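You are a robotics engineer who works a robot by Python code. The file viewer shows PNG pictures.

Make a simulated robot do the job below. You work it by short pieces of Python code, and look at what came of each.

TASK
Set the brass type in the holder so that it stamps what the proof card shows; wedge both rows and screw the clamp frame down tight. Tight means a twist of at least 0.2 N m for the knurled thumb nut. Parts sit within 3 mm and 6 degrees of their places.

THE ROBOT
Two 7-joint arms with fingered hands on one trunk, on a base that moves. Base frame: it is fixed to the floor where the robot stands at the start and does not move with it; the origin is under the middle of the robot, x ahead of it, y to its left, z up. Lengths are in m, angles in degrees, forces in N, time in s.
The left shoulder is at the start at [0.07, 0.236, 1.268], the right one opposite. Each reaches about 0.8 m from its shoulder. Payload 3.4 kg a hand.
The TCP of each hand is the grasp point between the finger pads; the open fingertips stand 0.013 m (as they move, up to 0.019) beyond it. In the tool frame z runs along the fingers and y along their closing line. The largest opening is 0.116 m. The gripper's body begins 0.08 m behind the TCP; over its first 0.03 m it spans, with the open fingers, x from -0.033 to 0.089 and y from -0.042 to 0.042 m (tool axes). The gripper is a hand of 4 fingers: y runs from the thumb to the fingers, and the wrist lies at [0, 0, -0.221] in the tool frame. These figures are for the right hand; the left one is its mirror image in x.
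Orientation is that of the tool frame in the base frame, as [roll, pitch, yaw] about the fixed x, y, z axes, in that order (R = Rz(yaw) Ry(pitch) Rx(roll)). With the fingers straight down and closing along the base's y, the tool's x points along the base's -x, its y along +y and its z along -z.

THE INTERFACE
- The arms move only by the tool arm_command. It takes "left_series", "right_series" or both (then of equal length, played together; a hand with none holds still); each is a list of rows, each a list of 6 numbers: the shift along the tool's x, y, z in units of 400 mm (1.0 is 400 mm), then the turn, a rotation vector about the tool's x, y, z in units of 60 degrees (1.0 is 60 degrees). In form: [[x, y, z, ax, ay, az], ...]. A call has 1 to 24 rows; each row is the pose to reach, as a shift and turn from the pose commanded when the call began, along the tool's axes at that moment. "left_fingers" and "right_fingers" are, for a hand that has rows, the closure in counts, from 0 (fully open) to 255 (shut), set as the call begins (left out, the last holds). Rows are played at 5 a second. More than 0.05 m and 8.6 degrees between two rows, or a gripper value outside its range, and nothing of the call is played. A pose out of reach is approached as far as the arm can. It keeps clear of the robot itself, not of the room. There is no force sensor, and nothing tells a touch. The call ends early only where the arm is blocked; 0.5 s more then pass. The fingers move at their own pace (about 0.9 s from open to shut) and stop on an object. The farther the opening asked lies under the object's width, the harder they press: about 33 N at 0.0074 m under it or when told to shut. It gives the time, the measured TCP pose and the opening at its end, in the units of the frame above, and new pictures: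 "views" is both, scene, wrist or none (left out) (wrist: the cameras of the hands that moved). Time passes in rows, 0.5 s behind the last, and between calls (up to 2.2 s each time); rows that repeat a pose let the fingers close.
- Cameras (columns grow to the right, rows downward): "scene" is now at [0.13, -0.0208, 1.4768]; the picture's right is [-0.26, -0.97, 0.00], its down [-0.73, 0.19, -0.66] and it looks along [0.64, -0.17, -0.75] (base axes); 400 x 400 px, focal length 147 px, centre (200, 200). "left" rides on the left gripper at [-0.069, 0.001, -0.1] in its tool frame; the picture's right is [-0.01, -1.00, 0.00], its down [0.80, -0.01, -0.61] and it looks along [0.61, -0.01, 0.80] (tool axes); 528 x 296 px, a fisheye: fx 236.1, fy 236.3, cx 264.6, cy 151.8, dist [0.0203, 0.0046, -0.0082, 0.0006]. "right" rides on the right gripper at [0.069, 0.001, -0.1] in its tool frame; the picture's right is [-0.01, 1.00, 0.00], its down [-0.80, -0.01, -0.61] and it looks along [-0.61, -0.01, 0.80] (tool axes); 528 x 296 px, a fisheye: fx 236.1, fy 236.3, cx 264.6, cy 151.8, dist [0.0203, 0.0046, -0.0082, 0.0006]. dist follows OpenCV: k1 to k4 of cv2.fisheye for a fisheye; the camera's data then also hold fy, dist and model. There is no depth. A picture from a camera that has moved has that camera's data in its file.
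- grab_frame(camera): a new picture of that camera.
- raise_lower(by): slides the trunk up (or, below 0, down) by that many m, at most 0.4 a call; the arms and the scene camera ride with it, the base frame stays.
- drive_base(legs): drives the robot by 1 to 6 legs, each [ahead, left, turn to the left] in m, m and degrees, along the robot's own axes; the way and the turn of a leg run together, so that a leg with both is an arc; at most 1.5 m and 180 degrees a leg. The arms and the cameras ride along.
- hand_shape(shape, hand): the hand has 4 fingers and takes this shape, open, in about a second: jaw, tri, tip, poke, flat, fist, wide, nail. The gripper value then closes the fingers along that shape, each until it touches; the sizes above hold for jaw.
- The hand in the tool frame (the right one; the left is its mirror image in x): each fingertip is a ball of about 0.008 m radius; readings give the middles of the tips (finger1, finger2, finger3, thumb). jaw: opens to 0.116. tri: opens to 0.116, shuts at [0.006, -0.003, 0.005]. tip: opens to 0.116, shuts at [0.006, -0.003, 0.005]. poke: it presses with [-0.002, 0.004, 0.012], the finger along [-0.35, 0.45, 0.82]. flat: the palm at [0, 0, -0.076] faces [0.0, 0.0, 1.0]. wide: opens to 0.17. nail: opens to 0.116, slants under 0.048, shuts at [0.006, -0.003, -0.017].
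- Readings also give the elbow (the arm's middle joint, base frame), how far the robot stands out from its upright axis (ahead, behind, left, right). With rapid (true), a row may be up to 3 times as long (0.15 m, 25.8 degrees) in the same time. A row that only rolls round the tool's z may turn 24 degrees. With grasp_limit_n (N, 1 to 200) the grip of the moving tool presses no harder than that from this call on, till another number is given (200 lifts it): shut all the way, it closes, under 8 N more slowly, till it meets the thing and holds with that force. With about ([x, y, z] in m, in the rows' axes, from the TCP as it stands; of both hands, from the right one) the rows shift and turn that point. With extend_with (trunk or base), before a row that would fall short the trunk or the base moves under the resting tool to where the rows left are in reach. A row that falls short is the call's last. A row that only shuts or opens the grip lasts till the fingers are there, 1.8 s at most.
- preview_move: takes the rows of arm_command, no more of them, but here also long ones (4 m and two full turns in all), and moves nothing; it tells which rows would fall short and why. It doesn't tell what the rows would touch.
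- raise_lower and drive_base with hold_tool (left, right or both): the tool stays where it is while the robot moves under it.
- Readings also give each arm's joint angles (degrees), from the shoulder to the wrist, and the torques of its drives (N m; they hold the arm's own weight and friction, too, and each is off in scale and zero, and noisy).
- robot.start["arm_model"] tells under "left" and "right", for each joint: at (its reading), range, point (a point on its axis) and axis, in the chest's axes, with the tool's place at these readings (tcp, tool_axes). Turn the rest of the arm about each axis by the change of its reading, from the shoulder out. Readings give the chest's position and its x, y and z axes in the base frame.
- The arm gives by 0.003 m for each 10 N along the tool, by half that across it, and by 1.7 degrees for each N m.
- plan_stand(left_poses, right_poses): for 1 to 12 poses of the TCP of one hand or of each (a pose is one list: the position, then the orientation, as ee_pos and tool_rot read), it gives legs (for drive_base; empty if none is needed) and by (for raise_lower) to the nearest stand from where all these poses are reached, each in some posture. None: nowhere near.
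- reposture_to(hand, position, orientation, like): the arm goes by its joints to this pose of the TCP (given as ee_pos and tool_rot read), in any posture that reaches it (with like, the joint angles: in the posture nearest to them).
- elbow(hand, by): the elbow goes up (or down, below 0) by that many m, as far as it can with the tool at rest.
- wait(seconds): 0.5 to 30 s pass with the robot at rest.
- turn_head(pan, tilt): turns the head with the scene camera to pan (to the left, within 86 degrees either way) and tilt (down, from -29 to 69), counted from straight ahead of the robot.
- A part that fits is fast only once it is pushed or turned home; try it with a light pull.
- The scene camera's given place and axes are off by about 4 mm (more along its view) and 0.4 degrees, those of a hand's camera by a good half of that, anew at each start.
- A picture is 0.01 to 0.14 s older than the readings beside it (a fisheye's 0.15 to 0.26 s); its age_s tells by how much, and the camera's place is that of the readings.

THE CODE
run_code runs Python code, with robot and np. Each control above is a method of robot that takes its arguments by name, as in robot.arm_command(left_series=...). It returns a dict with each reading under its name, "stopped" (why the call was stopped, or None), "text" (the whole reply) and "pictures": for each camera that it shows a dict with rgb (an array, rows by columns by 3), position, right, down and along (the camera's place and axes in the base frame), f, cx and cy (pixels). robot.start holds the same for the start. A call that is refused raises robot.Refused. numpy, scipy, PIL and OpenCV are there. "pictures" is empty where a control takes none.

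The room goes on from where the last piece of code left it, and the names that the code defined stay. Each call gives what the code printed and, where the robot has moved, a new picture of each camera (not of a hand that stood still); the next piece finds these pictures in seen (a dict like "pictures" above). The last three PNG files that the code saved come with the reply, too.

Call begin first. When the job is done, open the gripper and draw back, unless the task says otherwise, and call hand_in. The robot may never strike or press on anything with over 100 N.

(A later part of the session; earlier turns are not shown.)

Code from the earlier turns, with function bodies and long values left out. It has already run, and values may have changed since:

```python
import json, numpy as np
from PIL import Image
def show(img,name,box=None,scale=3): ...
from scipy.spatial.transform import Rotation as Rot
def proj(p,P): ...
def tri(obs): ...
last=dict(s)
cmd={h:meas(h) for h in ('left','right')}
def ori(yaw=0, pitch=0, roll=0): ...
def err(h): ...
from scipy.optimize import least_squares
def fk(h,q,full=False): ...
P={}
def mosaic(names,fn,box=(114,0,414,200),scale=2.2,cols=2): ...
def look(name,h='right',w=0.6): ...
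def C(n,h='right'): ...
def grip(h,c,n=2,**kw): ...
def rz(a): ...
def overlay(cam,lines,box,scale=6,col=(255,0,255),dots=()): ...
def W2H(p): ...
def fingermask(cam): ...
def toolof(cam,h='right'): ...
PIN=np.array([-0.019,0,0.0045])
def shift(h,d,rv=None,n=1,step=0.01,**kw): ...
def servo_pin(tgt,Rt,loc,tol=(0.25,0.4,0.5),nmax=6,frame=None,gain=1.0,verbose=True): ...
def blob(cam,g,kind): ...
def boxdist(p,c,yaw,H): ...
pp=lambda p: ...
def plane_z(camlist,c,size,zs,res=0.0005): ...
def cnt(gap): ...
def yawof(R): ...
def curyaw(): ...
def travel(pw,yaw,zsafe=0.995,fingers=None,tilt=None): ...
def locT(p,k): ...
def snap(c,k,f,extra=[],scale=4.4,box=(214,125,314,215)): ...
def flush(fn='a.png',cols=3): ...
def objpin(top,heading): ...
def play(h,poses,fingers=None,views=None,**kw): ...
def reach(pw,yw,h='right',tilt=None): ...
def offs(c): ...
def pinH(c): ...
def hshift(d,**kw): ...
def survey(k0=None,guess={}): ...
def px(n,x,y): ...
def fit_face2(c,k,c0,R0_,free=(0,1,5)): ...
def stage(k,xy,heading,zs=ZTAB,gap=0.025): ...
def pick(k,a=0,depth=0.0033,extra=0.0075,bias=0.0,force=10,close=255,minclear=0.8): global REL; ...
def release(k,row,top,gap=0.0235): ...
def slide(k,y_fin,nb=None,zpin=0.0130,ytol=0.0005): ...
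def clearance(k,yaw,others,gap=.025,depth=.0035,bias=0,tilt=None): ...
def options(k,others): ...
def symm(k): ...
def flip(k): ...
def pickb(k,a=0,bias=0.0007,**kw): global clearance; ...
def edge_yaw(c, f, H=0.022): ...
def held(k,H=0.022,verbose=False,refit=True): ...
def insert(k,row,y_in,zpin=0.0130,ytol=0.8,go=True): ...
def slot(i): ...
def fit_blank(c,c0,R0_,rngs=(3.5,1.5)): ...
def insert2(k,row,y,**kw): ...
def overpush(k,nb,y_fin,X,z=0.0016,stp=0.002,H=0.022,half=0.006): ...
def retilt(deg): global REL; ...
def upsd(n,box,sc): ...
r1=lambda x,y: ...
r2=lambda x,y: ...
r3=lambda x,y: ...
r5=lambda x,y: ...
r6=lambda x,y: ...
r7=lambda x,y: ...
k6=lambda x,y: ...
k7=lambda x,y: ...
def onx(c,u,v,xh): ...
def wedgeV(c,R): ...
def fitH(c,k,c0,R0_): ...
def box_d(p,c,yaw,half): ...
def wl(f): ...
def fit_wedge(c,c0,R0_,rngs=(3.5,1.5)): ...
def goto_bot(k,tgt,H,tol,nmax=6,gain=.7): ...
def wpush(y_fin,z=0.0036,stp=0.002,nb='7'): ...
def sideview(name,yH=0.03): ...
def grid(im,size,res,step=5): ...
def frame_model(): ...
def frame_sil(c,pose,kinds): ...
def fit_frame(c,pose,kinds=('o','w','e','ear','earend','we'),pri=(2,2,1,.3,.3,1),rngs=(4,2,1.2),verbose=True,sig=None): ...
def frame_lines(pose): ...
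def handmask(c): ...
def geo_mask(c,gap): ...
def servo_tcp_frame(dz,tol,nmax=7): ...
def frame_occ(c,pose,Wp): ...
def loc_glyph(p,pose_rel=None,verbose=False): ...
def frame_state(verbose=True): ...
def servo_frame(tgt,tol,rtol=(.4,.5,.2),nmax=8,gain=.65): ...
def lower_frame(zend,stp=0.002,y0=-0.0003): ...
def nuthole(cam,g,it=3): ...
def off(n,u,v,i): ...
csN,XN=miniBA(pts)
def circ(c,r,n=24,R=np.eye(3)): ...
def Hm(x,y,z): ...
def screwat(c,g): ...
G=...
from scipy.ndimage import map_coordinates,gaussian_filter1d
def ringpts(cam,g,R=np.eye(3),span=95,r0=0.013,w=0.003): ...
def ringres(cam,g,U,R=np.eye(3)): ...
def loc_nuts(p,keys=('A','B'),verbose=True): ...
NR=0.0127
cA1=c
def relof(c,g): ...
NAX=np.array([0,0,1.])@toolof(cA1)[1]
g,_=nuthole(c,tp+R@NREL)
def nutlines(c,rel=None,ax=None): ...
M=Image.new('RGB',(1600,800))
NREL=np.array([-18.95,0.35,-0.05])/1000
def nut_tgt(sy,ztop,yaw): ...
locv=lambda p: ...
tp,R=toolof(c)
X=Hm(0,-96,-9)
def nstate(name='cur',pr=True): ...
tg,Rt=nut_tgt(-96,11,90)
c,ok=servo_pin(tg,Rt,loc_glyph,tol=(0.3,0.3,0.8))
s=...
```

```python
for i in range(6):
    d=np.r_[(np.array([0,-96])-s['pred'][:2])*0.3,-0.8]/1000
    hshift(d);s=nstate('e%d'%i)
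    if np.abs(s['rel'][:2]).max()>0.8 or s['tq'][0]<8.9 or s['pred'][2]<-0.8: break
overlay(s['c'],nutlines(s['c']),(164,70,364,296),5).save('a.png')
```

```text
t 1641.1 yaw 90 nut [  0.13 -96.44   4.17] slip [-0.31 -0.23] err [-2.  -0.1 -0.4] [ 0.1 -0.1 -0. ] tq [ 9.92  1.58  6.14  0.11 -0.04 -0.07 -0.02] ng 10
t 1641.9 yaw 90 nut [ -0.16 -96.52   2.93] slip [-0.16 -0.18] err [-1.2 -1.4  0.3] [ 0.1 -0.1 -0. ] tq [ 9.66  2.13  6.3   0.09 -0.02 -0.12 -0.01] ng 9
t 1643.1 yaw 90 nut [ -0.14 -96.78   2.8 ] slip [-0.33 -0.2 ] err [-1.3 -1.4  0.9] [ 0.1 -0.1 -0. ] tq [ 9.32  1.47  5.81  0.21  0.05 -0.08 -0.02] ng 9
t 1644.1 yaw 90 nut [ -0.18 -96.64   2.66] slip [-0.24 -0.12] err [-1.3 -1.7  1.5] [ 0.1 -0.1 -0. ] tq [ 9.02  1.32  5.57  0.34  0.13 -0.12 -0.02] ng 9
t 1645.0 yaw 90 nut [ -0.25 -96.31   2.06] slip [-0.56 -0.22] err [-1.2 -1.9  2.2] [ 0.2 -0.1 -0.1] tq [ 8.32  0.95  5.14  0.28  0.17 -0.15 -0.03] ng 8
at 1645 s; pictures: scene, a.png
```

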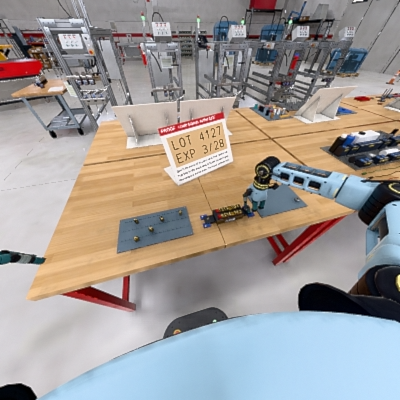

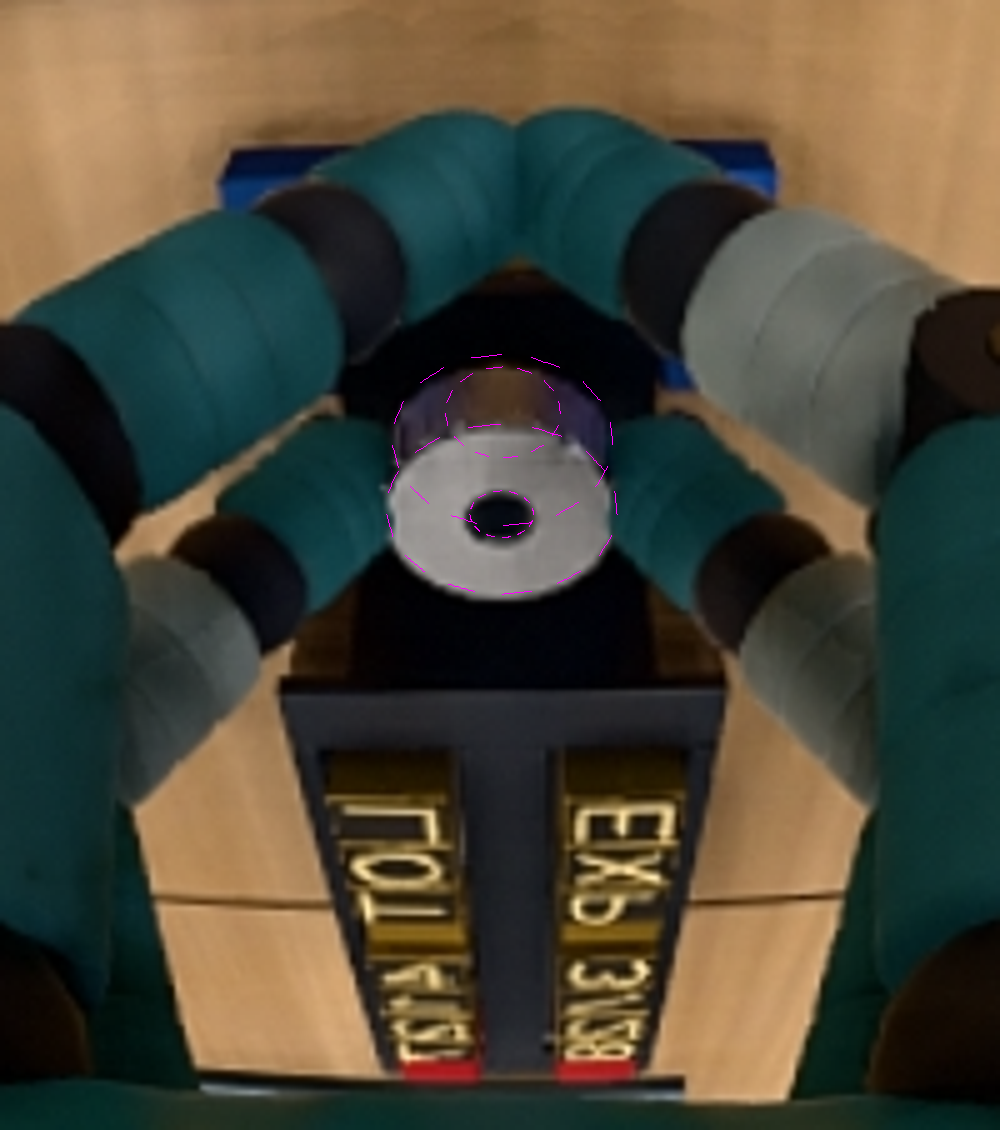

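```python
def turn(dy,dz=0,astep=7,hold=0,**kw):
    p,R=cmd['right'];pt=p+R@NREL;n=int(np.ceil(abs(dy)/astep));ps=[]
    for i in range(1,n+1):
        Q=rz(dy*i/n);ps.append((pt+Q@(p-pt)+np.array([0,0,dz*i/n]),Q@R))
    return play('right',ps+[ps[-1]]*hold,**kw)
turn(-18);s=nstate('f0')
turn(-18);s=nstate('f1')
print(last['right_fingertips'])
overlay(s['c'],nutlines(s['c']),(134,70,394,296),4.5).save('a.png')
```

```text
t 1647.0 yaw 72 nut [ -0.32 -96.93   2.32] slip [-0.56 -0.36] err [-0.6 -2.5  1.4] [ 0.03 -0.22  0.2 ] tq [ 8.24  0.92  5.2   0.22  0.12 -0.07  0.  ] ng 6
t 1648.8 yaw 54 nut [ -0.56 -97.18   2.86] slip [-0.44 -0.33] err [-0.6 -1.2  1. ] [ 0.02 -0.14 -0.  ] tq [ 8.82  0.41  5.76  0.65  0.31 -0.31 -0.02] ng 3
[[0.0194, 0.0067, 0.0037], [-0.0188, 0.0183, 0.0041], [-0.0192, -0.0178, 0.0043], [0.019, -0.0035, 0.0037]]
at 1649 s; pictures: scene, right, a.png
```

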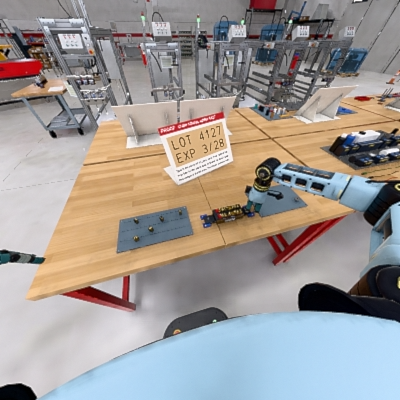

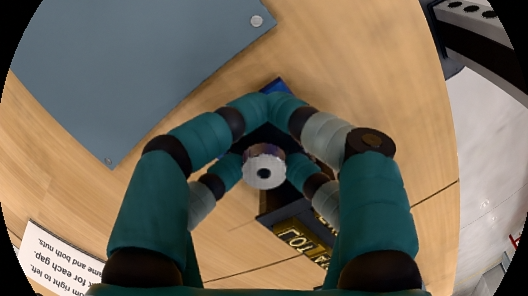

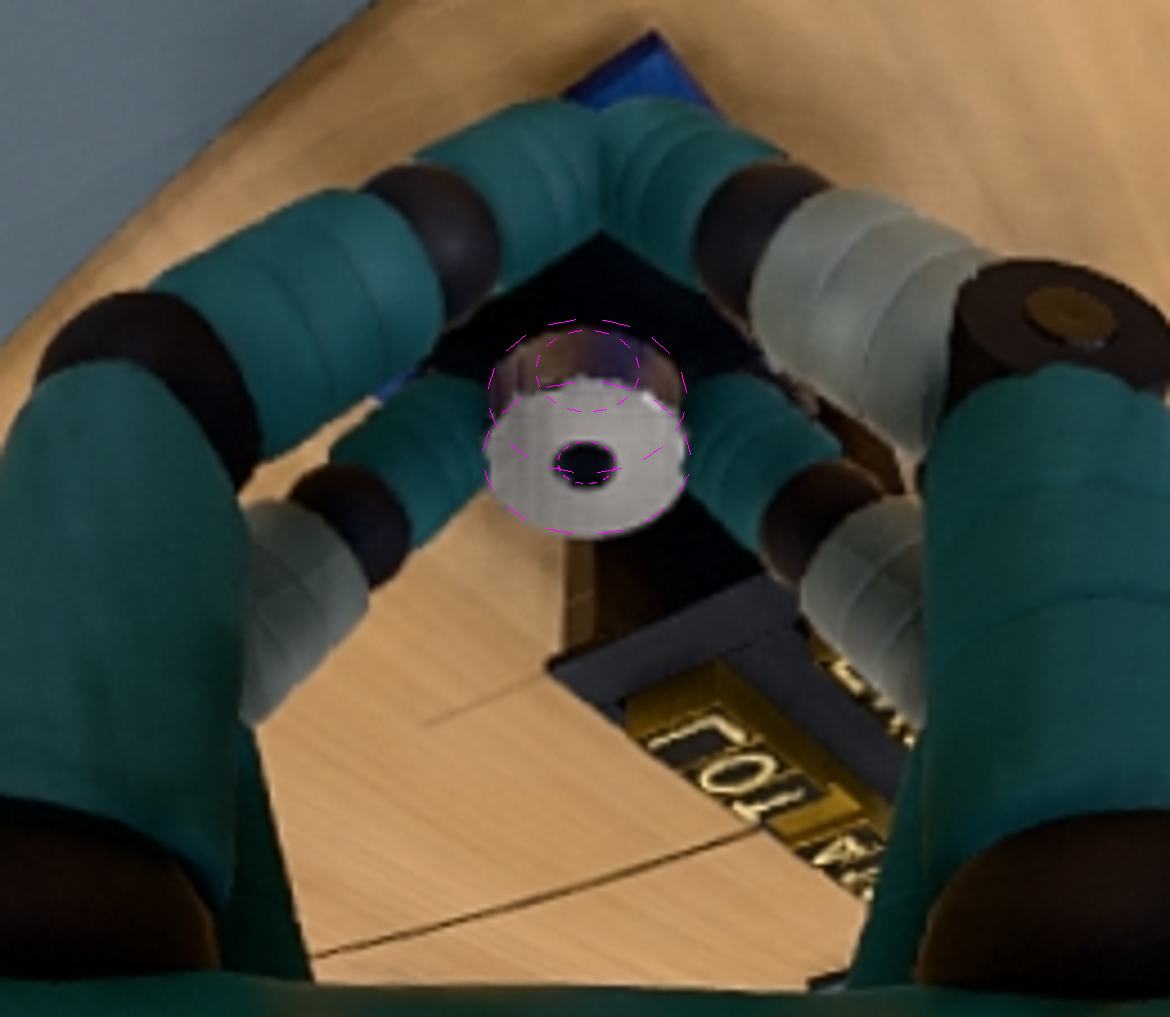

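```python
def nutz(c,sy,z0):
    # height of nut top, from the hole's ray and the stud's axis
    g,_=nuthole(c,Hm(0,sy,z0));d=g-c['position'];a=Hm(0,sy,0)
    t=((a-c['position'])[:2]@d[:2])/(d[:2]@d[:2]);q=W2H(c['position']+t*d)*1000
    return q
grip('right',cnt(0.035),n=2)
p=look('g0');print(last['right_fingertips'],last['right_joint torques'],err('right'))
turn(36);p=look('g1');c=loc_glyph(p,verbose=True);print(nutz(c,-96,2.8));tp,R=toolof(c);print(W2H(tp+R@NREL)*1000)
turn(35);p=look('g2');c=loc_glyph(p,verbose=True);print(nutz(c,-96,2.8));tp,R=toolof(c);print(W2H(tp+R@NREL)*1000);print(last['right_joint torques'])
mosaic(['g0','g1','g2'],'a.png',box=(154,70,374,296),scale=2.8,cols=3)
```

```text
[[0.0198, 0.0249, 0.0043], [-0.0188, 0.0259, 0.0048], [-0.0185, -0.0261, 0.0032], [0.0197, -0.0252, 0.0054]] [9.24, 1.82, 5.98, -0.02, -0.06, 0.03, -0.02] (array([-2.6, -0.8,  0.2]), array([-0.06, -0.08,  0.  ]))
glyphs ['L', 'E', 'X', 'O', 'T', 'P', '4', '3', '1'] max res 0.24 dx [ 0.32 -0.42 -0.53 -0.    0.01 -0.  ]
[  0.1311 -96.0037   2.5192]
[ -0.1408 -95.3924   1.5822]
glyphs ['L', 'E', 'X', 'O', 'P', '3', 'sBR', 'sFR'] max res 0.76 dx [ 0.73  0.73 -0.12 -0.03  0.01 -0.05]
[ -0.121  -96.0792   2.4625]
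[  0.2262 -96.4364   0.7907]
[9.87, 1.76, 5.94, -0.06, -0.06, 0.0, 0.0]
at 1655 s; pictures: scene, right, a.png
```

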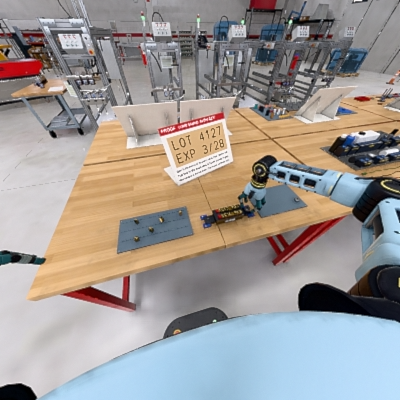

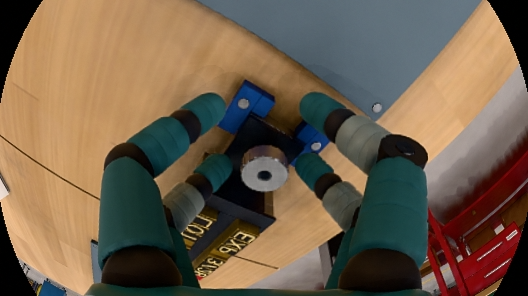

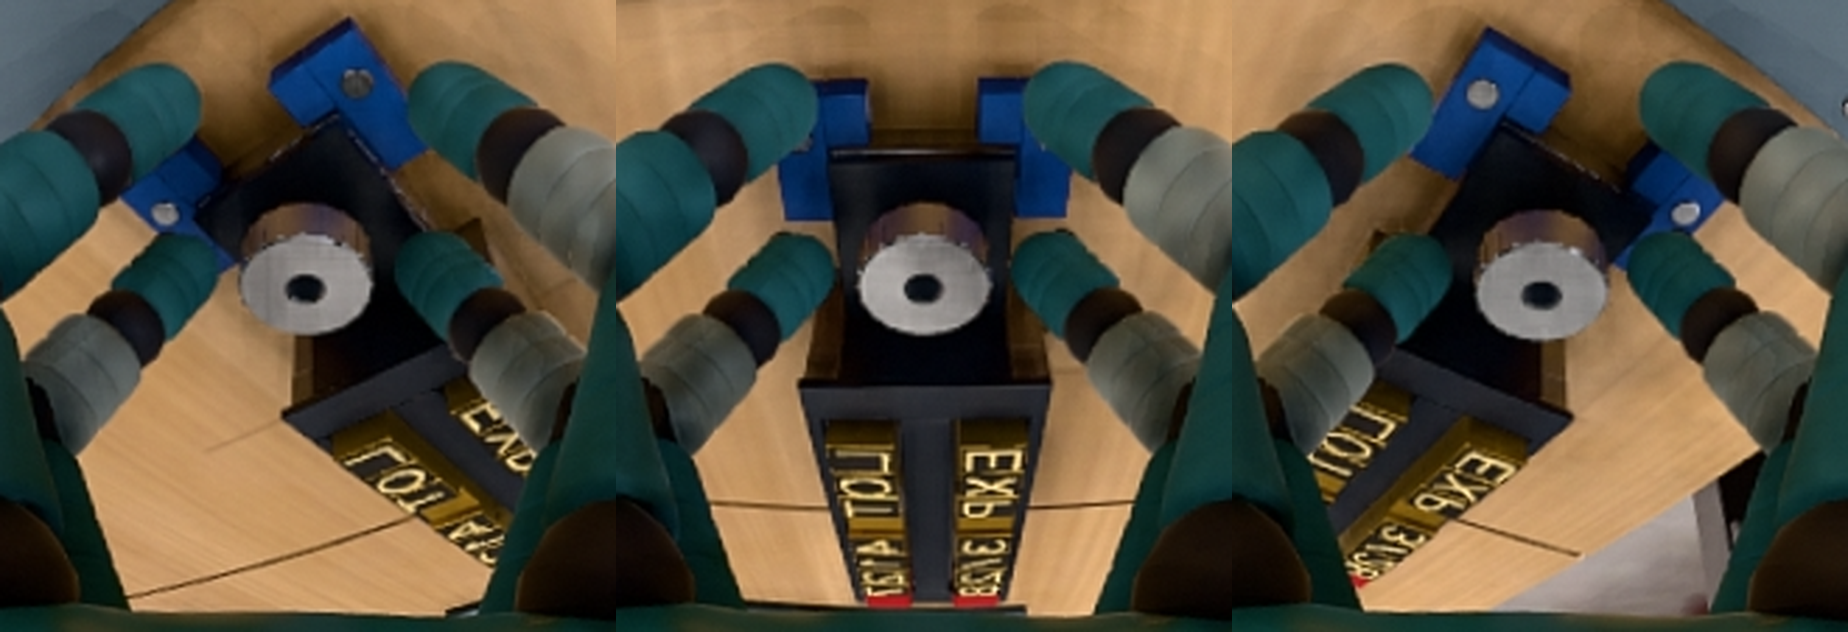

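```python
ZN={-96:2.5,96:2.5};LOG={-96:[],96:[]}
def align(sy,dz=0.0,tol=0.6,nmax=4):
    for i in range(nmax):
        p=look('cur');c=loc_glyph(p);q=nutz(c,sy,ZN[sy]);tp,R=toolof(c)
        e=np.array([0,sy,q[2]+dz])-W2H(tp+R@NREL)*1000
        if np.abs(e).max()>4 or abs(q[2]-ZN[sy])>2: raise RuntimeError('odd %s %s'%(q,e))
        if np.abs(e).max()<tol or i==nmax-1: break
        hshift(e*0.8/1000)
    ZN[sy]=q[2];return q,e,c
def stroke(sy,ang=70,F=10,dz=-0.0006,stop=0.12):
    q,e,c=align(sy)
    grip('right',255,n=2,grasp_limit_n=F);t0=np.array(last['right_joint torques']);done=0
    for a in (ang/2,ang/2):
        turn(-a,dz/2);done+=a;t1=np.array(last['right_joint torques']);er=err('right')
        if abs(t1[6]-t0[6])>stop: break
    print('t',last['clock'],'nut',q.round(2),'e',e.round(1),'turned',done,'t0',t0[[0,6]],'t1',t1,'err',er[0],er[1])
    LOG[sy].append((q[2],done,t1[6]))
    tight=abs(t1[6]-t0[6])>stop
    if tight: return True
    grip('right',cnt(0.035),n=1);turn(done,-dz,astep=8)
    return False
for k in range(3):
    if stroke(-96): break
q,e,c=align(-96);print(q,e)
show(P['cur']['rgb'],'a.png',box=(134,70,394,296),scale=4)
```

```text
t 1662.4 nut [ -0.16 -96.11   2.5 ] e [-0.4 -0.2 -0.1] turned 70.0 t0 [10.73  0.03] t1 [ 8.29  1.81  5.45 -0.11 -0.12  0.23  0.04] err [-1.8 -1.4 -0.3] [-0.11 -0.16 -0.1 ]
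t 1679.2 nut [  0.03 -95.98   2.14] e [ 1.3 -0.9 -0.8] turned 70.0 t0 [10.53 -0.01] t1 [ 7.66  2.91  5.02  0.08 -0.09  0.5   0.  ] err [-0.2 -1.8 -1.1] [-0.  -0.  -0.2]
t 1692.8 nut [ -0.24 -96.16   1.81] e [ 0.3  0.3 -0.4] turned 70.0 t0 [10.23  0.  ] t1 [10.53  1.47  6.38 -0.05 -0.26 -0.03  0.06] err [-1.9 -2.9 -0.9] [ 0.02 -0.14  0.2 ]
[  0.0013 -95.9991   1.8112] [-0.5346  0.1904  0.1464]
at 1698 s; pictures: scene, a.png
```

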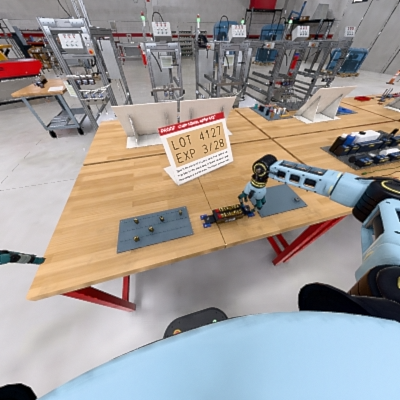

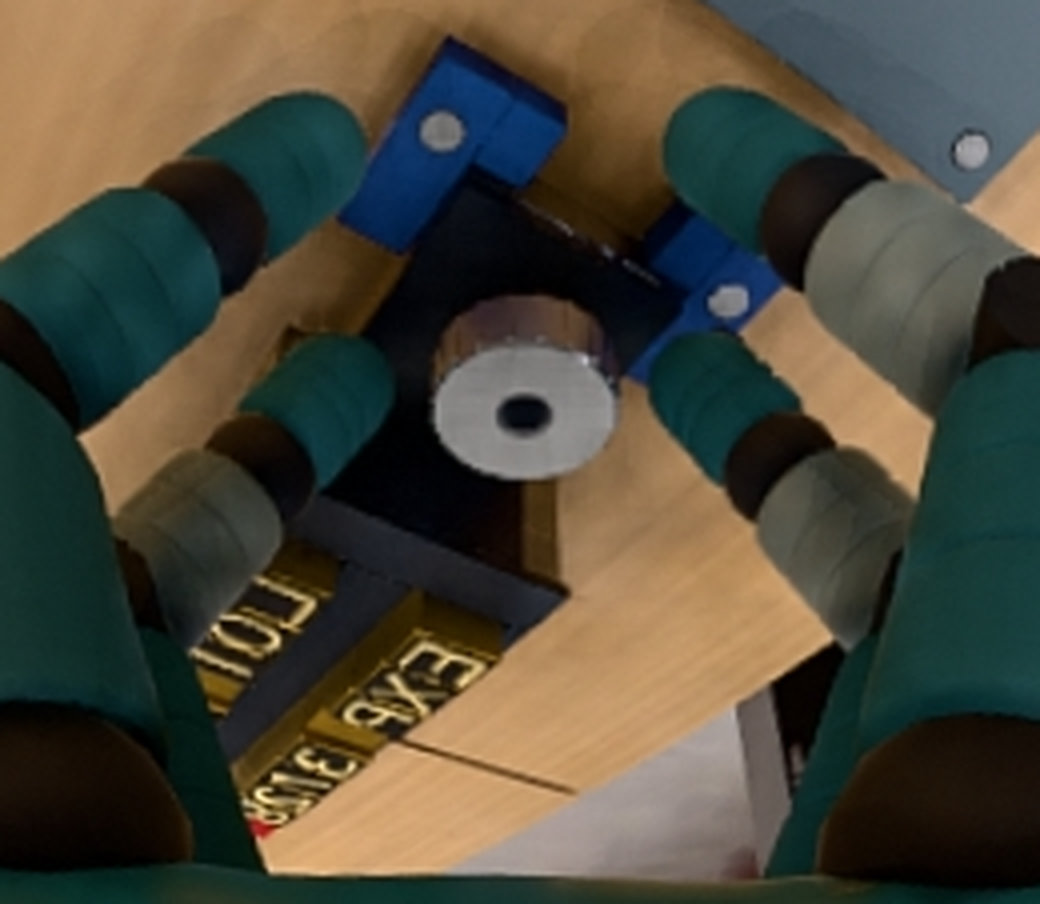

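```python
for k in range(9):
    if stroke(-96,dz=-0.0003): print('tight?');break
p=look('cur');show(P['cur']['rgb'],'a.png',box=(134,70,394,296),scale=4)
```

```text
t 1707.2 nut [ -0.   -96.     2.01] e [-0.6  0.3  0.3] turned 70.0 t0 [10.38 -0.01] t1 [ 9.81  0.77  6.83 -0.03  0.08 -0.31  0.05] err [-1.3 -2.8  0.1] [-0.03 -0.22  0.2 ]
t 1718.7 nut [  0.06 -95.96   1.72] e [0.3 0.2 0.5] turned 70.0 t0 [ 9.96 -0.01] t1 [ 7.16  2.33  4.71  0.13  0.22  0.66 -0.01] err [-1.  -1.2 -1.6] [-0.01 -0.36 -0.3 ]
t 1727.9 nut [ -0.02 -96.01   1.66] e [-0.  -0.3 -0.4] turned 70.0 t0 [ 9.84 -0.01] t1 [ 8.7   1.98  5.82 -0.6  -0.26  0.06  0.06] err [-0.5 -1.6  0.3] [-0.11 -0.16 -0.1 ]
t 1739.1 nut [ -0.21 -96.14   1.19] e [-0.2 -0.3  0.1] turned 70.0 t0 [10.66  0.  ] t1 [10.08  1.69  6.8  -0.45 -0.22 -0.22  0.07] err [ 0.3 -2.   0.8] [-0.06 -0.08 -0.  ]
t 1752.3 nut [ -0.05 -96.03   1.29] e [-0.4  0.3  0.4] turned 70.0 t0 [10.24  0.  ] t1 [ 8.49  1.53  5.98  0.17 -0.04 -0.23  0.06] err [-0.8 -2.5  0.1] [-0.03 -0.22  0.2 ]
t 1768.3 nut [ -0.07 -96.05   1.12] e [ 0.4 -0.3 -0.8] turned 70.0 t0 [10.72  0.03] t1 [ 9.29  1.12  6.37 -0.52 -0.19 -0.38  0.07] err [ 0.7 -0.2 -0.2] [0.28 0.05 0.  ]
t 1781.4 nut [  0.02 -95.99   0.6 ] e [-0.2 -0.4 -0.4] turned 70.0 t0 [10.18 -0.02] t1 [ 8.73  1.32  5.84  0.11 -0.15 -0.07  0.07] err [ 0.3 -1.9  0.4] [ 0.02 -0.14  0.1 ]
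t 1796.0 nut [  0.01 -95.99   0.79] e [ 0.   0.4 -0.1] turned 70.0 t0 [ 9.88 -0.07] t1 [ 9.01  1.57  6.27 -0.22 -0.11 -0.44  0.07] err [-0.3 -2.3  0.2] [0.06 0.08 0.1 ]
tight?
at 1797 s; pictures: scene, right, a.png
```

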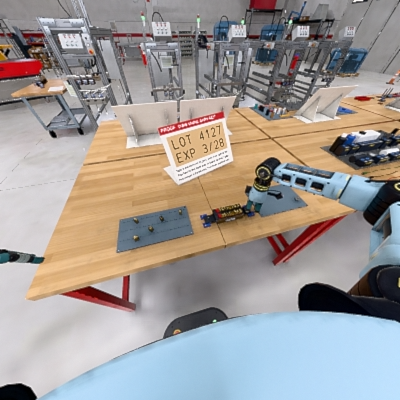

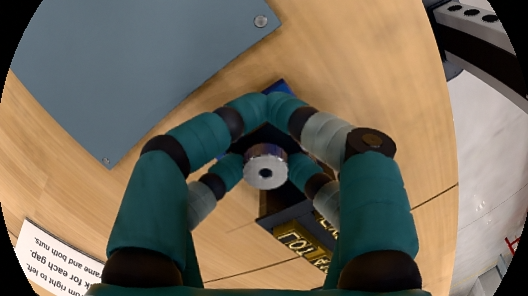

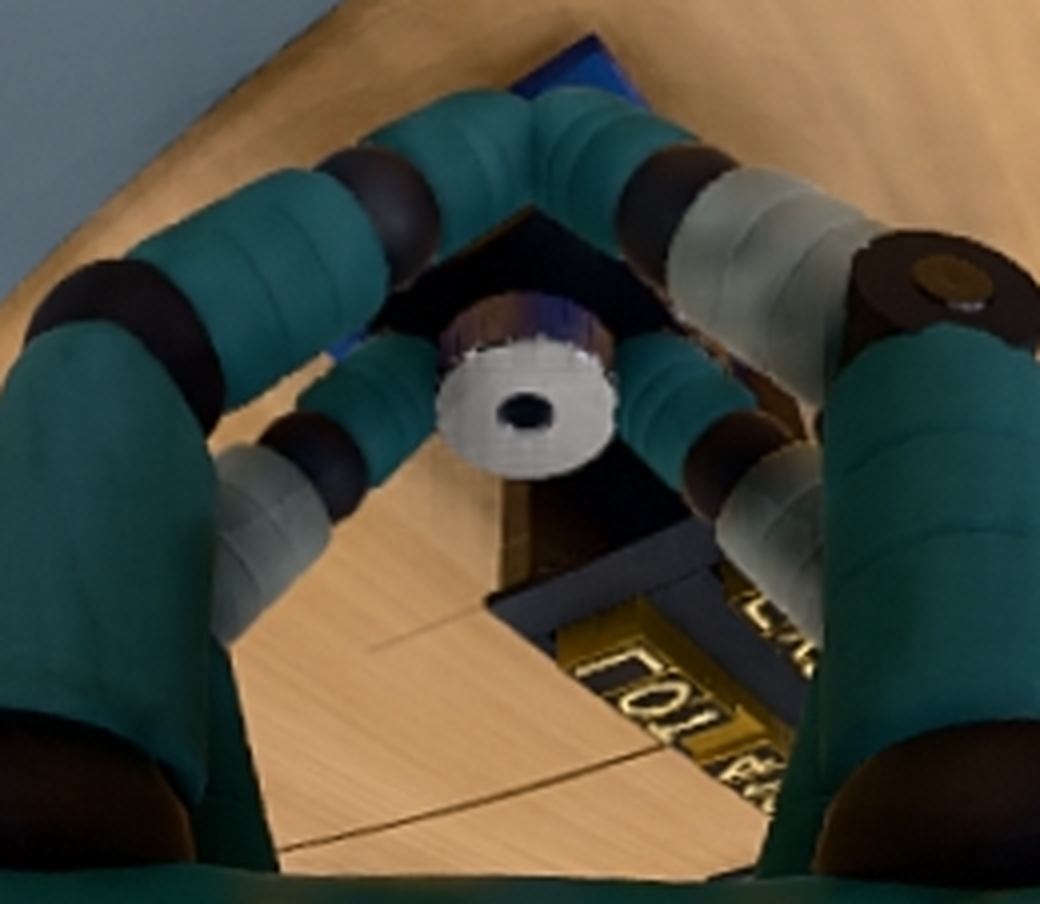

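```python
def jac_at(rel):
    q=np.array(last['right_joint angles'],float);a,B=fk('right',q);p0=a+B@rel;J=np.zeros((6,7))
    for i in range(7):
        d=q.copy();d[i]+=0.1;a2,B2=fk('right',d)
        J[:3,i]=(a2+B2@rel-p0)/np.radians(.1);J[3:,i]=Rot.from_matrix(B2@B.T).as_rotvec()/np.radians(.1)
    return J
TB={-96:np.array([9.7,1.8,6.0,0,-0.06,0.01,-0.01])}
def wrench(sy):
    J=jac_at(PIN);dt=np.array(last['right_joint torques'])-TB[sy];w=1/np.array([.35,.25,.2,.12,.03,.03,.015])
    A=np.r_[J.T*w[:,None],np.diag([0,0,0,1/.05,1/.05,0])];x=np.linalg.lstsq(A,np.r_[dt*w,np.zeros(6)],rcond=None)[0]
    return x[:3],-x[5]      # force on the nut, clockwise twist on it
print(wrench(-96))
def stroke(sy,ang=70,F=10,dz=-0.0003,stop=0.11):
    q,e,c=align(sy)
    grip('right',255,n=2,grasp_limit_n=F);w0=wrench(sy);done=0;ts=[]
    for a in (ang/2,ang/2):
        turn(-a,dz/2);done+=a;f,t=wrench(sy);ts.append(t)
        if t>stop: break
    print('t',last['clock'],'nut',q.round(2),'turned',done,'twist0 %.3f'%w0[1],'twist',np.round(ts,3),'F',f.round(1),'j7',last['right_joint torques'][6])
    LOG[sy].append((q[2],done,t))
    if t>stop: return True
    grip('right',cnt(0.035),n=1);turn(done,-dz,astep=8)
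    return False
grip('right',cnt(0.035),n=1);print(wrench(-96));turn(125-curyaw(),0.0003,astep=8);print(wrench(-96))
for k in range(8):
    if stroke(-96): print('tight?');break
p=look('cur');show(P['cur']['rgb'],'a.png',box=(134,70,394,296),scale=4)
```

```text
(array([ 2.0893,  0.5881, -1.7692]), np.float64(-0.005993752395744035))
(array([-0.1184, -0.0371, -0.3577]), np.float64(0.01057557703279617))
(array([ 0.2162, -0.0004,  0.3487]), np.float64(-0.05619754847842789))
t 1809.3 nut [  0.   -96.     0.44] turned 70.0 twist0 -0.032 twist [0.046 0.043] F [-4.4 -1.4 -1.1] j7 -0.02
t 1823.2 nut [ -0.06 -96.04   0.18] turned 70.0 twist0 0.016 twist [0.053 0.065] F [-1.7  1.5  0.8] j7 0.01
t 1834.3 nut [ -0.07 -96.04   0.19] turned 70.0 twist0 -0.037 twist [0.046 0.047] F [ 0.2 -1.1 -0.9] j7 0.05
t 1846.0 nut [ -0.27 -96.18   0.01] turned 70.0 twist0 -0.030 twist [0.057 0.039] F [-2.4 -0.1 -0.1] j7 -0.01
t 1861.8 nut [ -0.01 -96.    -0.22] turned 70.0 twist0 -0.000 twist [0.052 0.035] F [-1.3  1.9 -1.5] j7 -0.02
t 1875.3 nut [ -0.2  -96.13  -0.29] turned 70.0 twist0 0.000 twist [0.051 0.066] F [ 1.2 -0.6 -0.8] j7 0.08
t 1888.7 nut [ -0.05 -96.04  -0.62] turned 70.0 twist0 -0.033 twist [0.049 0.047] F [-1.1 -0.1  1.3] j7 0.02
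t 1901.5 nut [ -0.12 -96.08  -0.74] turned 70.0 twist0 -0.028 twist [0.044 0.033] F [-2.5  0.6  1. ] j7 -0.02
at 1906 s; pictures: scene, right, a.png
```

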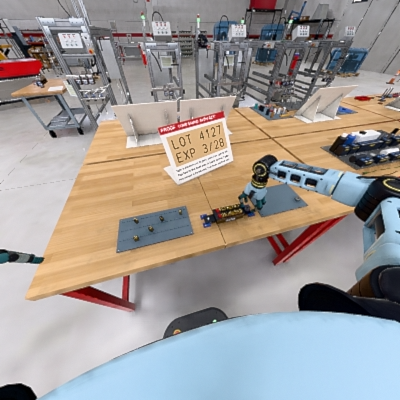

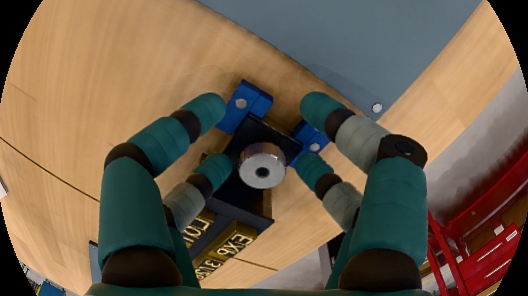

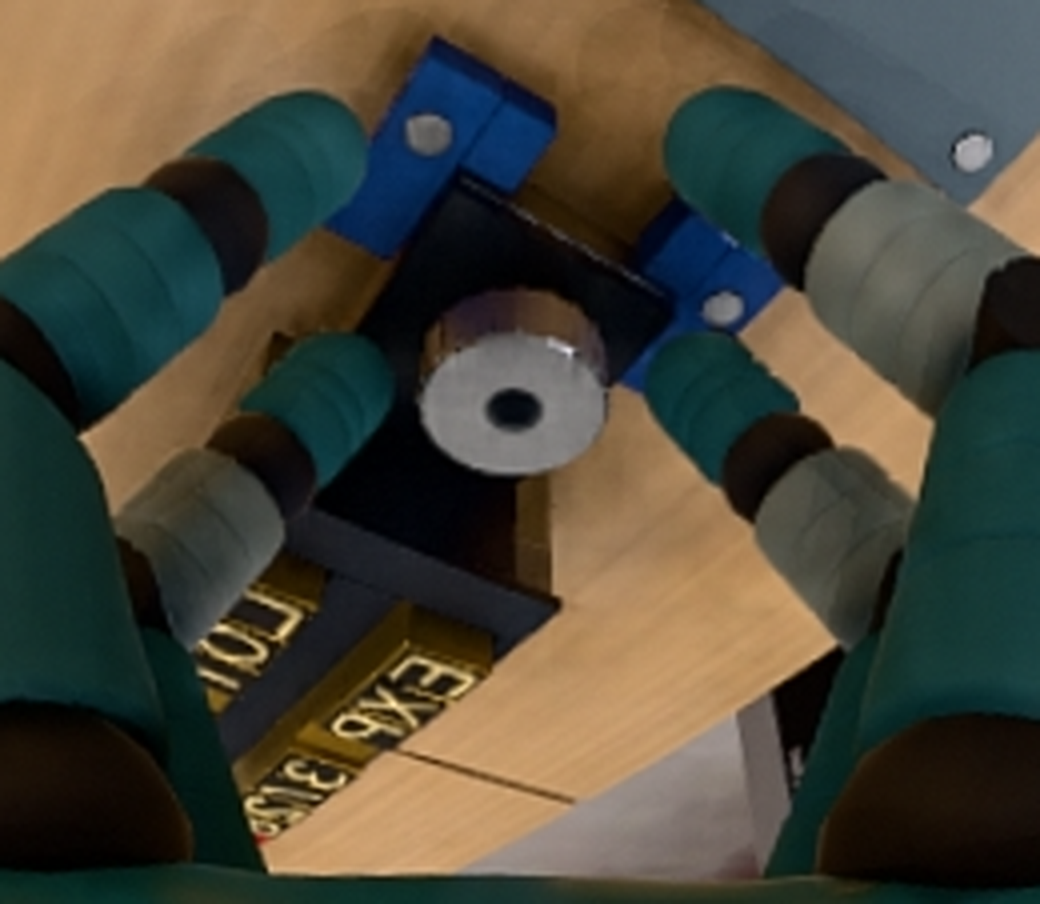

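```python
for k in range(7):
    if stroke(-96,stop=0.10): print('seated?');break
p=look('cur');show(P['cur']['rgb'],'a.png',box=(134,70,394,296),scale=4);print(curyaw(),err('right'))
```

```text
t 1914.8 nut [ -0.03 -96.02  -0.98] turned 70.0 twist0 -0.004 twist [0.059 0.047] F [-1.2  2.1  0.3] j7 -0.01
t 1926.4 nut [ -0.32 -96.21  -1.22] turned 70.0 twist0 -0.012 twist [0.066 0.057] F [-0.3 -0.9  0.3] j7 0.05
t 1940.9 nut [ -0.31 -96.21  -1.23] turned 70.0 twist0 0.013 twist [0.075 0.117] F [ 0.2  0.7 -1.7] j7 0.1
seated?
55.00000000000004 (array([ 1.4, -2.3,  2.9]), array([-0.11, -0.16,  0.1 ]))
at 1942 s; pictures: scene, right, a.png
```

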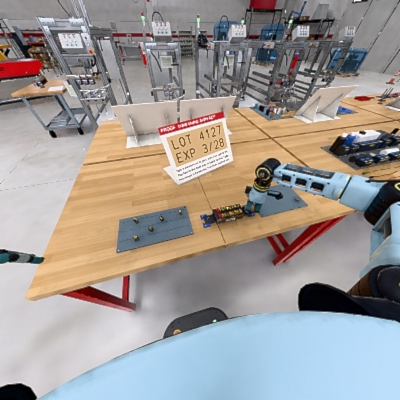

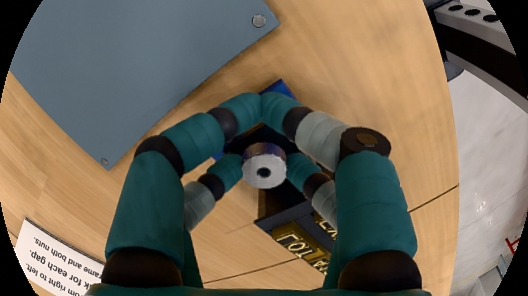

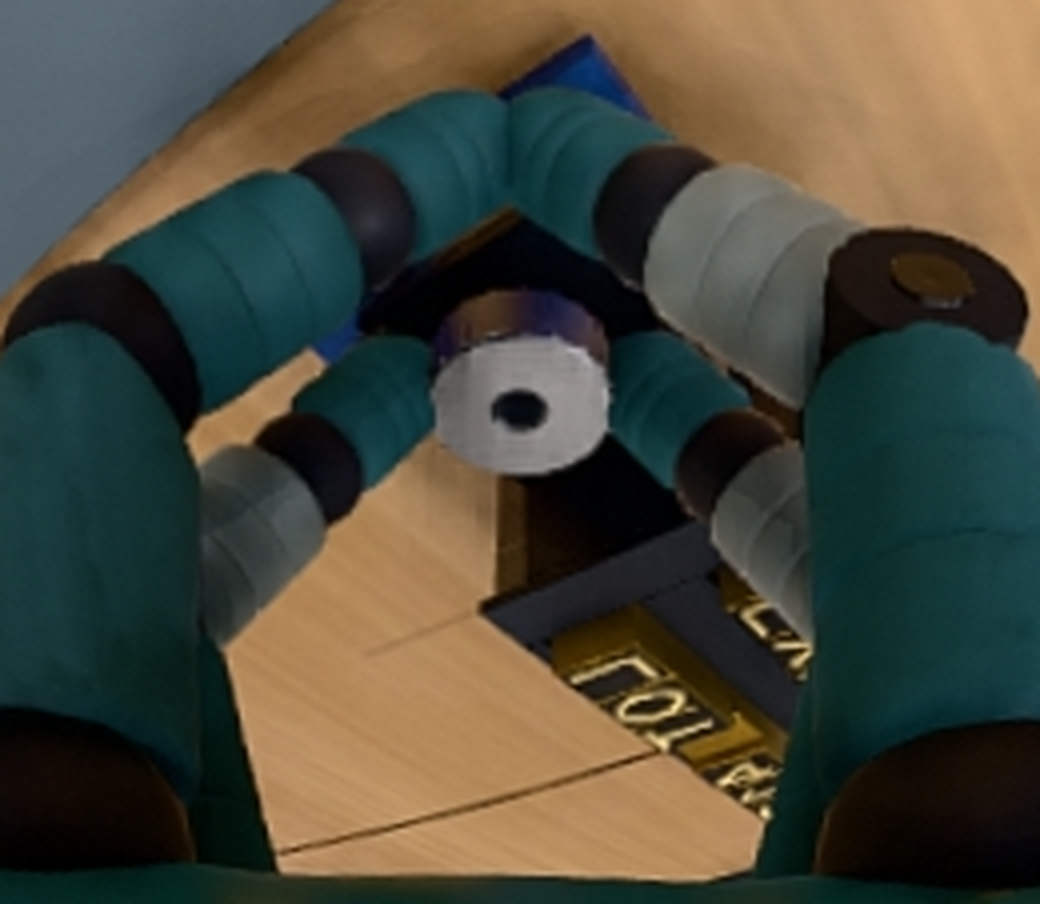

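```python
grip('right',cnt(0.035),n=1);turn(35,0.002,astep=8)
p=look('cur');c=loc_glyph(p);print('A',nutz(c,-96,ZN[-96]))
shift('right',[0,0,0.04],step=0.01)
TS={}
for k,ns in [('t1',['n2','n3']),('t2',['n1','n3'])]:
    o=[]
    for n in ns:
        uv=proj(csN[n],G[k])
        if 5<uv[0]<523 and 3<uv[1]<290:
            g,a=screwat(csN[n],G[k]);o.append((csN[n],*proj(csN[n],g)));print(k,n,g,a)
    if len(o)>1: print(k,tri(o))
print(reach(np.r_[XN['B'][:2],.92],-15,tilt=0))
travel(np.r_[XN['B'][:2],0.945],-15,zsafe=0.98,tilt=0,fingers=cnt(0.040));p=look('nB');show(p['rgb'],'a.png',scale=2.5)
```

```text
A [ -0.1309 -95.996   -1.5917]
t1 n2 [ 0.7278 -0.4598  0.908 ] 586
t1 n3 [ 0.7265 -0.4506  0.908 ] 477
t1 (array([ 0.7148, -0.4576,  0.9212]), [array([0.4, 3.2]), array([ 1.8, -3.1])])
t2 n1 [ 0.5713 -0.4501  0.908 ] 60
t2 n3 [ 0.5741 -0.4526  0.908 ] 612
t2 (array([ 0.5733, -0.4516,  0.9048]), [array([0.2, 0.2]), array([ 0.2, -0.2])])
(0.0, 38.8, array([ 69.,  66., -82.,  45., -88.,  76.,  83.]))
at 1954 s; pictures: scene, right, a.png
```

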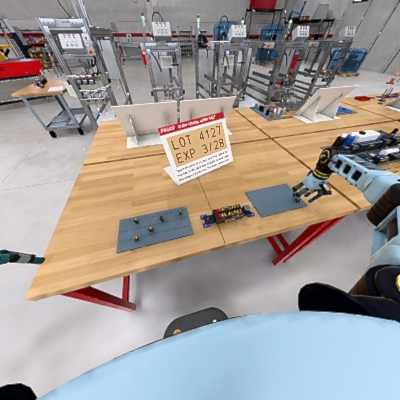

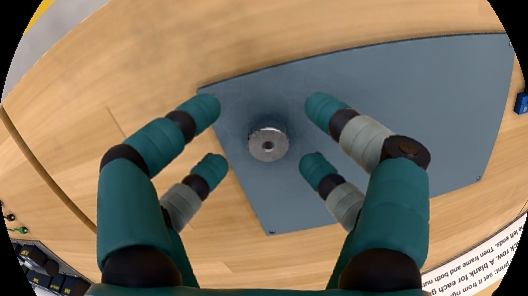

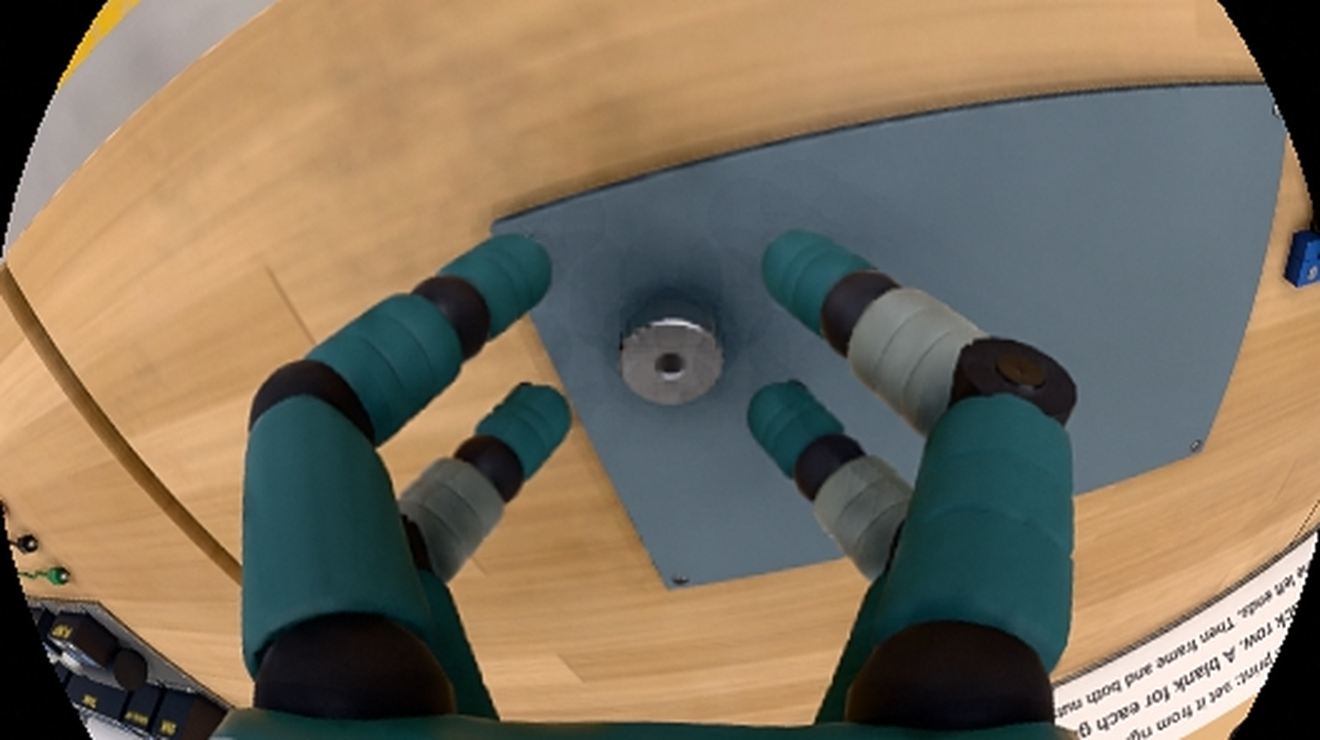

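```python
def trayedge(cam,ys,x0,w=0.004):
    out=[];im=cam['rgb'].astype(float);fm=fingermask(cam);xs=np.arange(-w,w,0.0001)
    for y in ys:
        Q=np.stack([x0(y)+xs,np.full_like(xs,y),np.full_like(xs,0.907)],-1);uv=proj(cam,Q)
        if uv.min()<3 or uv[:,0].max()>520 or uv[:,1].max()>280 or fm[uv[:,1].astype(int),uv[:,0].astype(int)].any(): continue
        s=map_coordinates(im[...,2]-0.6*im[...,0],[uv[:,1],uv[:,0]],order=3);gr=gaussian_filter1d(s,3,order=1);i=np.argmax(gr)
        out.append((Q[i],uv[i]))
    return out
ys=np.arange(-0.44,-0.30,0.005)
for n in ['n1','n3','n4']:
    E=np.array([q for q,_ in trayedge(csN[n],ys,lambda y:0.5655)]);k=np.polyfit(E[:,1]+0.4,E[:,0],1);print(n,len(E),k,np.std(E[:,0]-np.polyval(k,E[:,1]+.4)))
    if n=='n1': KE=k
locB=lambda p:loc_nuts(p,keys=('B',))
Rt=ori(-15,0)
c,ok=servo_pin(XN['B']+[0,0,0.008],Rt,locB,tol=(0.6,0.6,1.0))
c,ok=servo_pin(XN['B']-[0,0,0.004],Rt,locB,tol=(0.4,0.4,0.5));print(ok);P['nB0']=P['cur'];cB0=c
E=np.array([q for q,_ in trayedge(c,ys,lambda y:np.polyval(KE,y+.4))]);print('edge offset',len(E),np.median(E[:,0]-np.polyval(KE,E[:,1]+.4))*1000)
show(P['cur']['rgb'],'a.png',box=(134,30,394,250),scale=4)
```

```text
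n1 29 [-0.0103  0.5643] 0.0008546562084164038
n3 29 [-0.0133  0.5658] 0.0003583200236393683
n4 21 [-0.0149  0.5664] 0.00019870546675373744
   n {'B': 39} dx [ 1.66 -0.03  0.4   0.    0.02  0.  ]
  e [  0.08   2.8  -11.82] rv [-0.07 -0.14 -0.11]
   n {'B': 39} dx [ 0.45  0.55  0.11 -0.    0.01 -0.  ]
  e [-0.23  0.08 -1.35] rv [-0.06 -0.11 -0.12]
   n {'B': 22} dx [ 1.34  1.23 -0.08 -0.01  0.01 -0.  ]
  e [ 0.99 -0.13 -1.1 ] rv [-0.09 -0.17 -0.2 ]
   n {'B': 39} dx [-0.4  -0.16  0.33  0.01 -0.01  0.  ]
  e [-1.33  0.71  1.27] rv [-0.03 -0.26 -0.24]
   n {'B': 39} dx [ 0.96  1.5  -0.33 -0.01  0.01 -0.  ]
  e [-1.27  0.07 -0.44] rv [-0.09 -0.25 -0.22]
   n {'B': 36} dx [ 1.26  0.28 -0.04 -0.    0.01 -0.  ]
  e [ 1.33 -0.56 -0.02] rv [-0.07 -0.16 -0.24]
   n {'B': 39} dx [ 1.28  0.27  0.02 -0.    0.01 -0.  ]
  e [  1.3   -0.56 -11.96] rv [-0.07 -0.16 -0.24]
   n {'B': 32} dx [ 0.28  1.41 -0.59 -0.01  0.   -0.  ]
  e [-0.28 -0.77  0.5 ] rv [-0.01 -0.2  -0.21]
   n {'B': 26} dx [ 0.69 -0.   -0.14  0.    0.01 -0.  ]
  e [-0.65 -0.58 -0.65] rv [-0.01 -0.23 -0.1 ]
   n {'B': 11} dx [ 0.09  1.14  0.13 -0.01  0.   -0.  ]
  e [-0.2   1.12  0.76] rv [-0.   -0.22 -0.26]
   n {'B': 39} dx [ 1.12  0.88  0.17 -0.01  0.01 -0.  ]
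  e [-0.07  0.36  0.16] rv [-0.03 -0.15 -0.22]
True
edge offset 27 0.8000000000000229
at 1966 s; pictures: scene, right, a.png
```

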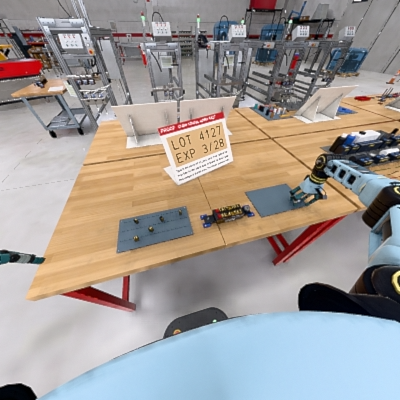

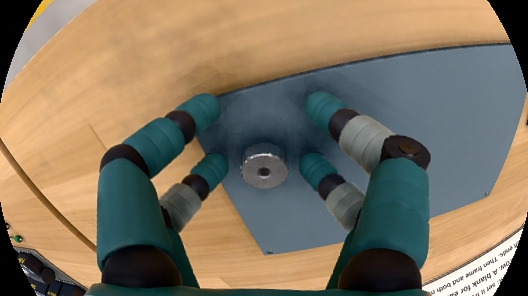

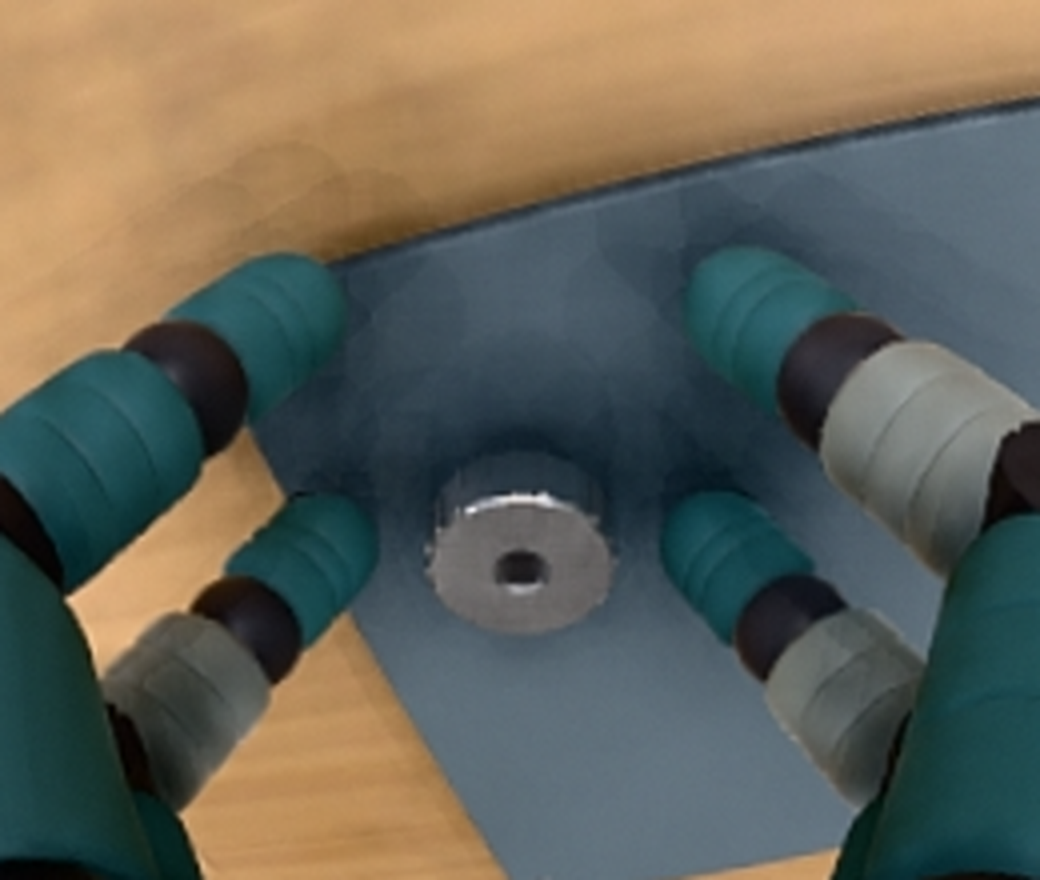

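```python
grip('right',255,n=3,grasp_limit_n=12)
p=look('nB1');print(last['right_fingertips'])
shift('right',[0,0,0.012],step=0.004);shift('right',[0,0,0.03],step=0.01)
look('nB2');c=C('nB2');tp,R=toolof(c)
g,_=nuthole(c,tp+R@NREL);print(relof(c,g)*1000)
for n in ['nA2','nB2']:
    c=C(n);tp,R=toolof(c);g0=tp+R@NREL;U=ringpts(c,g0,span=180)
    o=least_squares(lambda x:ringres(c,g0+np.r_[x[:2],0]/1000,U)*1000-x[2],[0,0,12.7],loss='soft_l1',f_scale=.2);print(n,len(U),(np.r_[o.x[:2],0]@R).round(2),o.x[2].round(2))
M=Image.new('RGB',(1800,600))
for i,n in enumerate(['nA2','nB1','nB2']): M.paste(overlay(C(n),nutlines(C(n)),(224,125,304,205),7.5),(600*i,0))
M.save('a.png')
```

```text
[[0.0187, 0.0061, 0.0042], [-0.0189, 0.0186, 0.0039], [-0.0188, -0.0184, 0.004], [0.018, -0.0055, 0.0036]]
[-19.0197  -0.6632  -0.0511]
nA2 39 [-0.24 -0.05  0.  ] 12.53
nB2 17 [ 1.9  -1.35  0.01] 11.35
at 1976 s; pictures: scene, right, a.png
```

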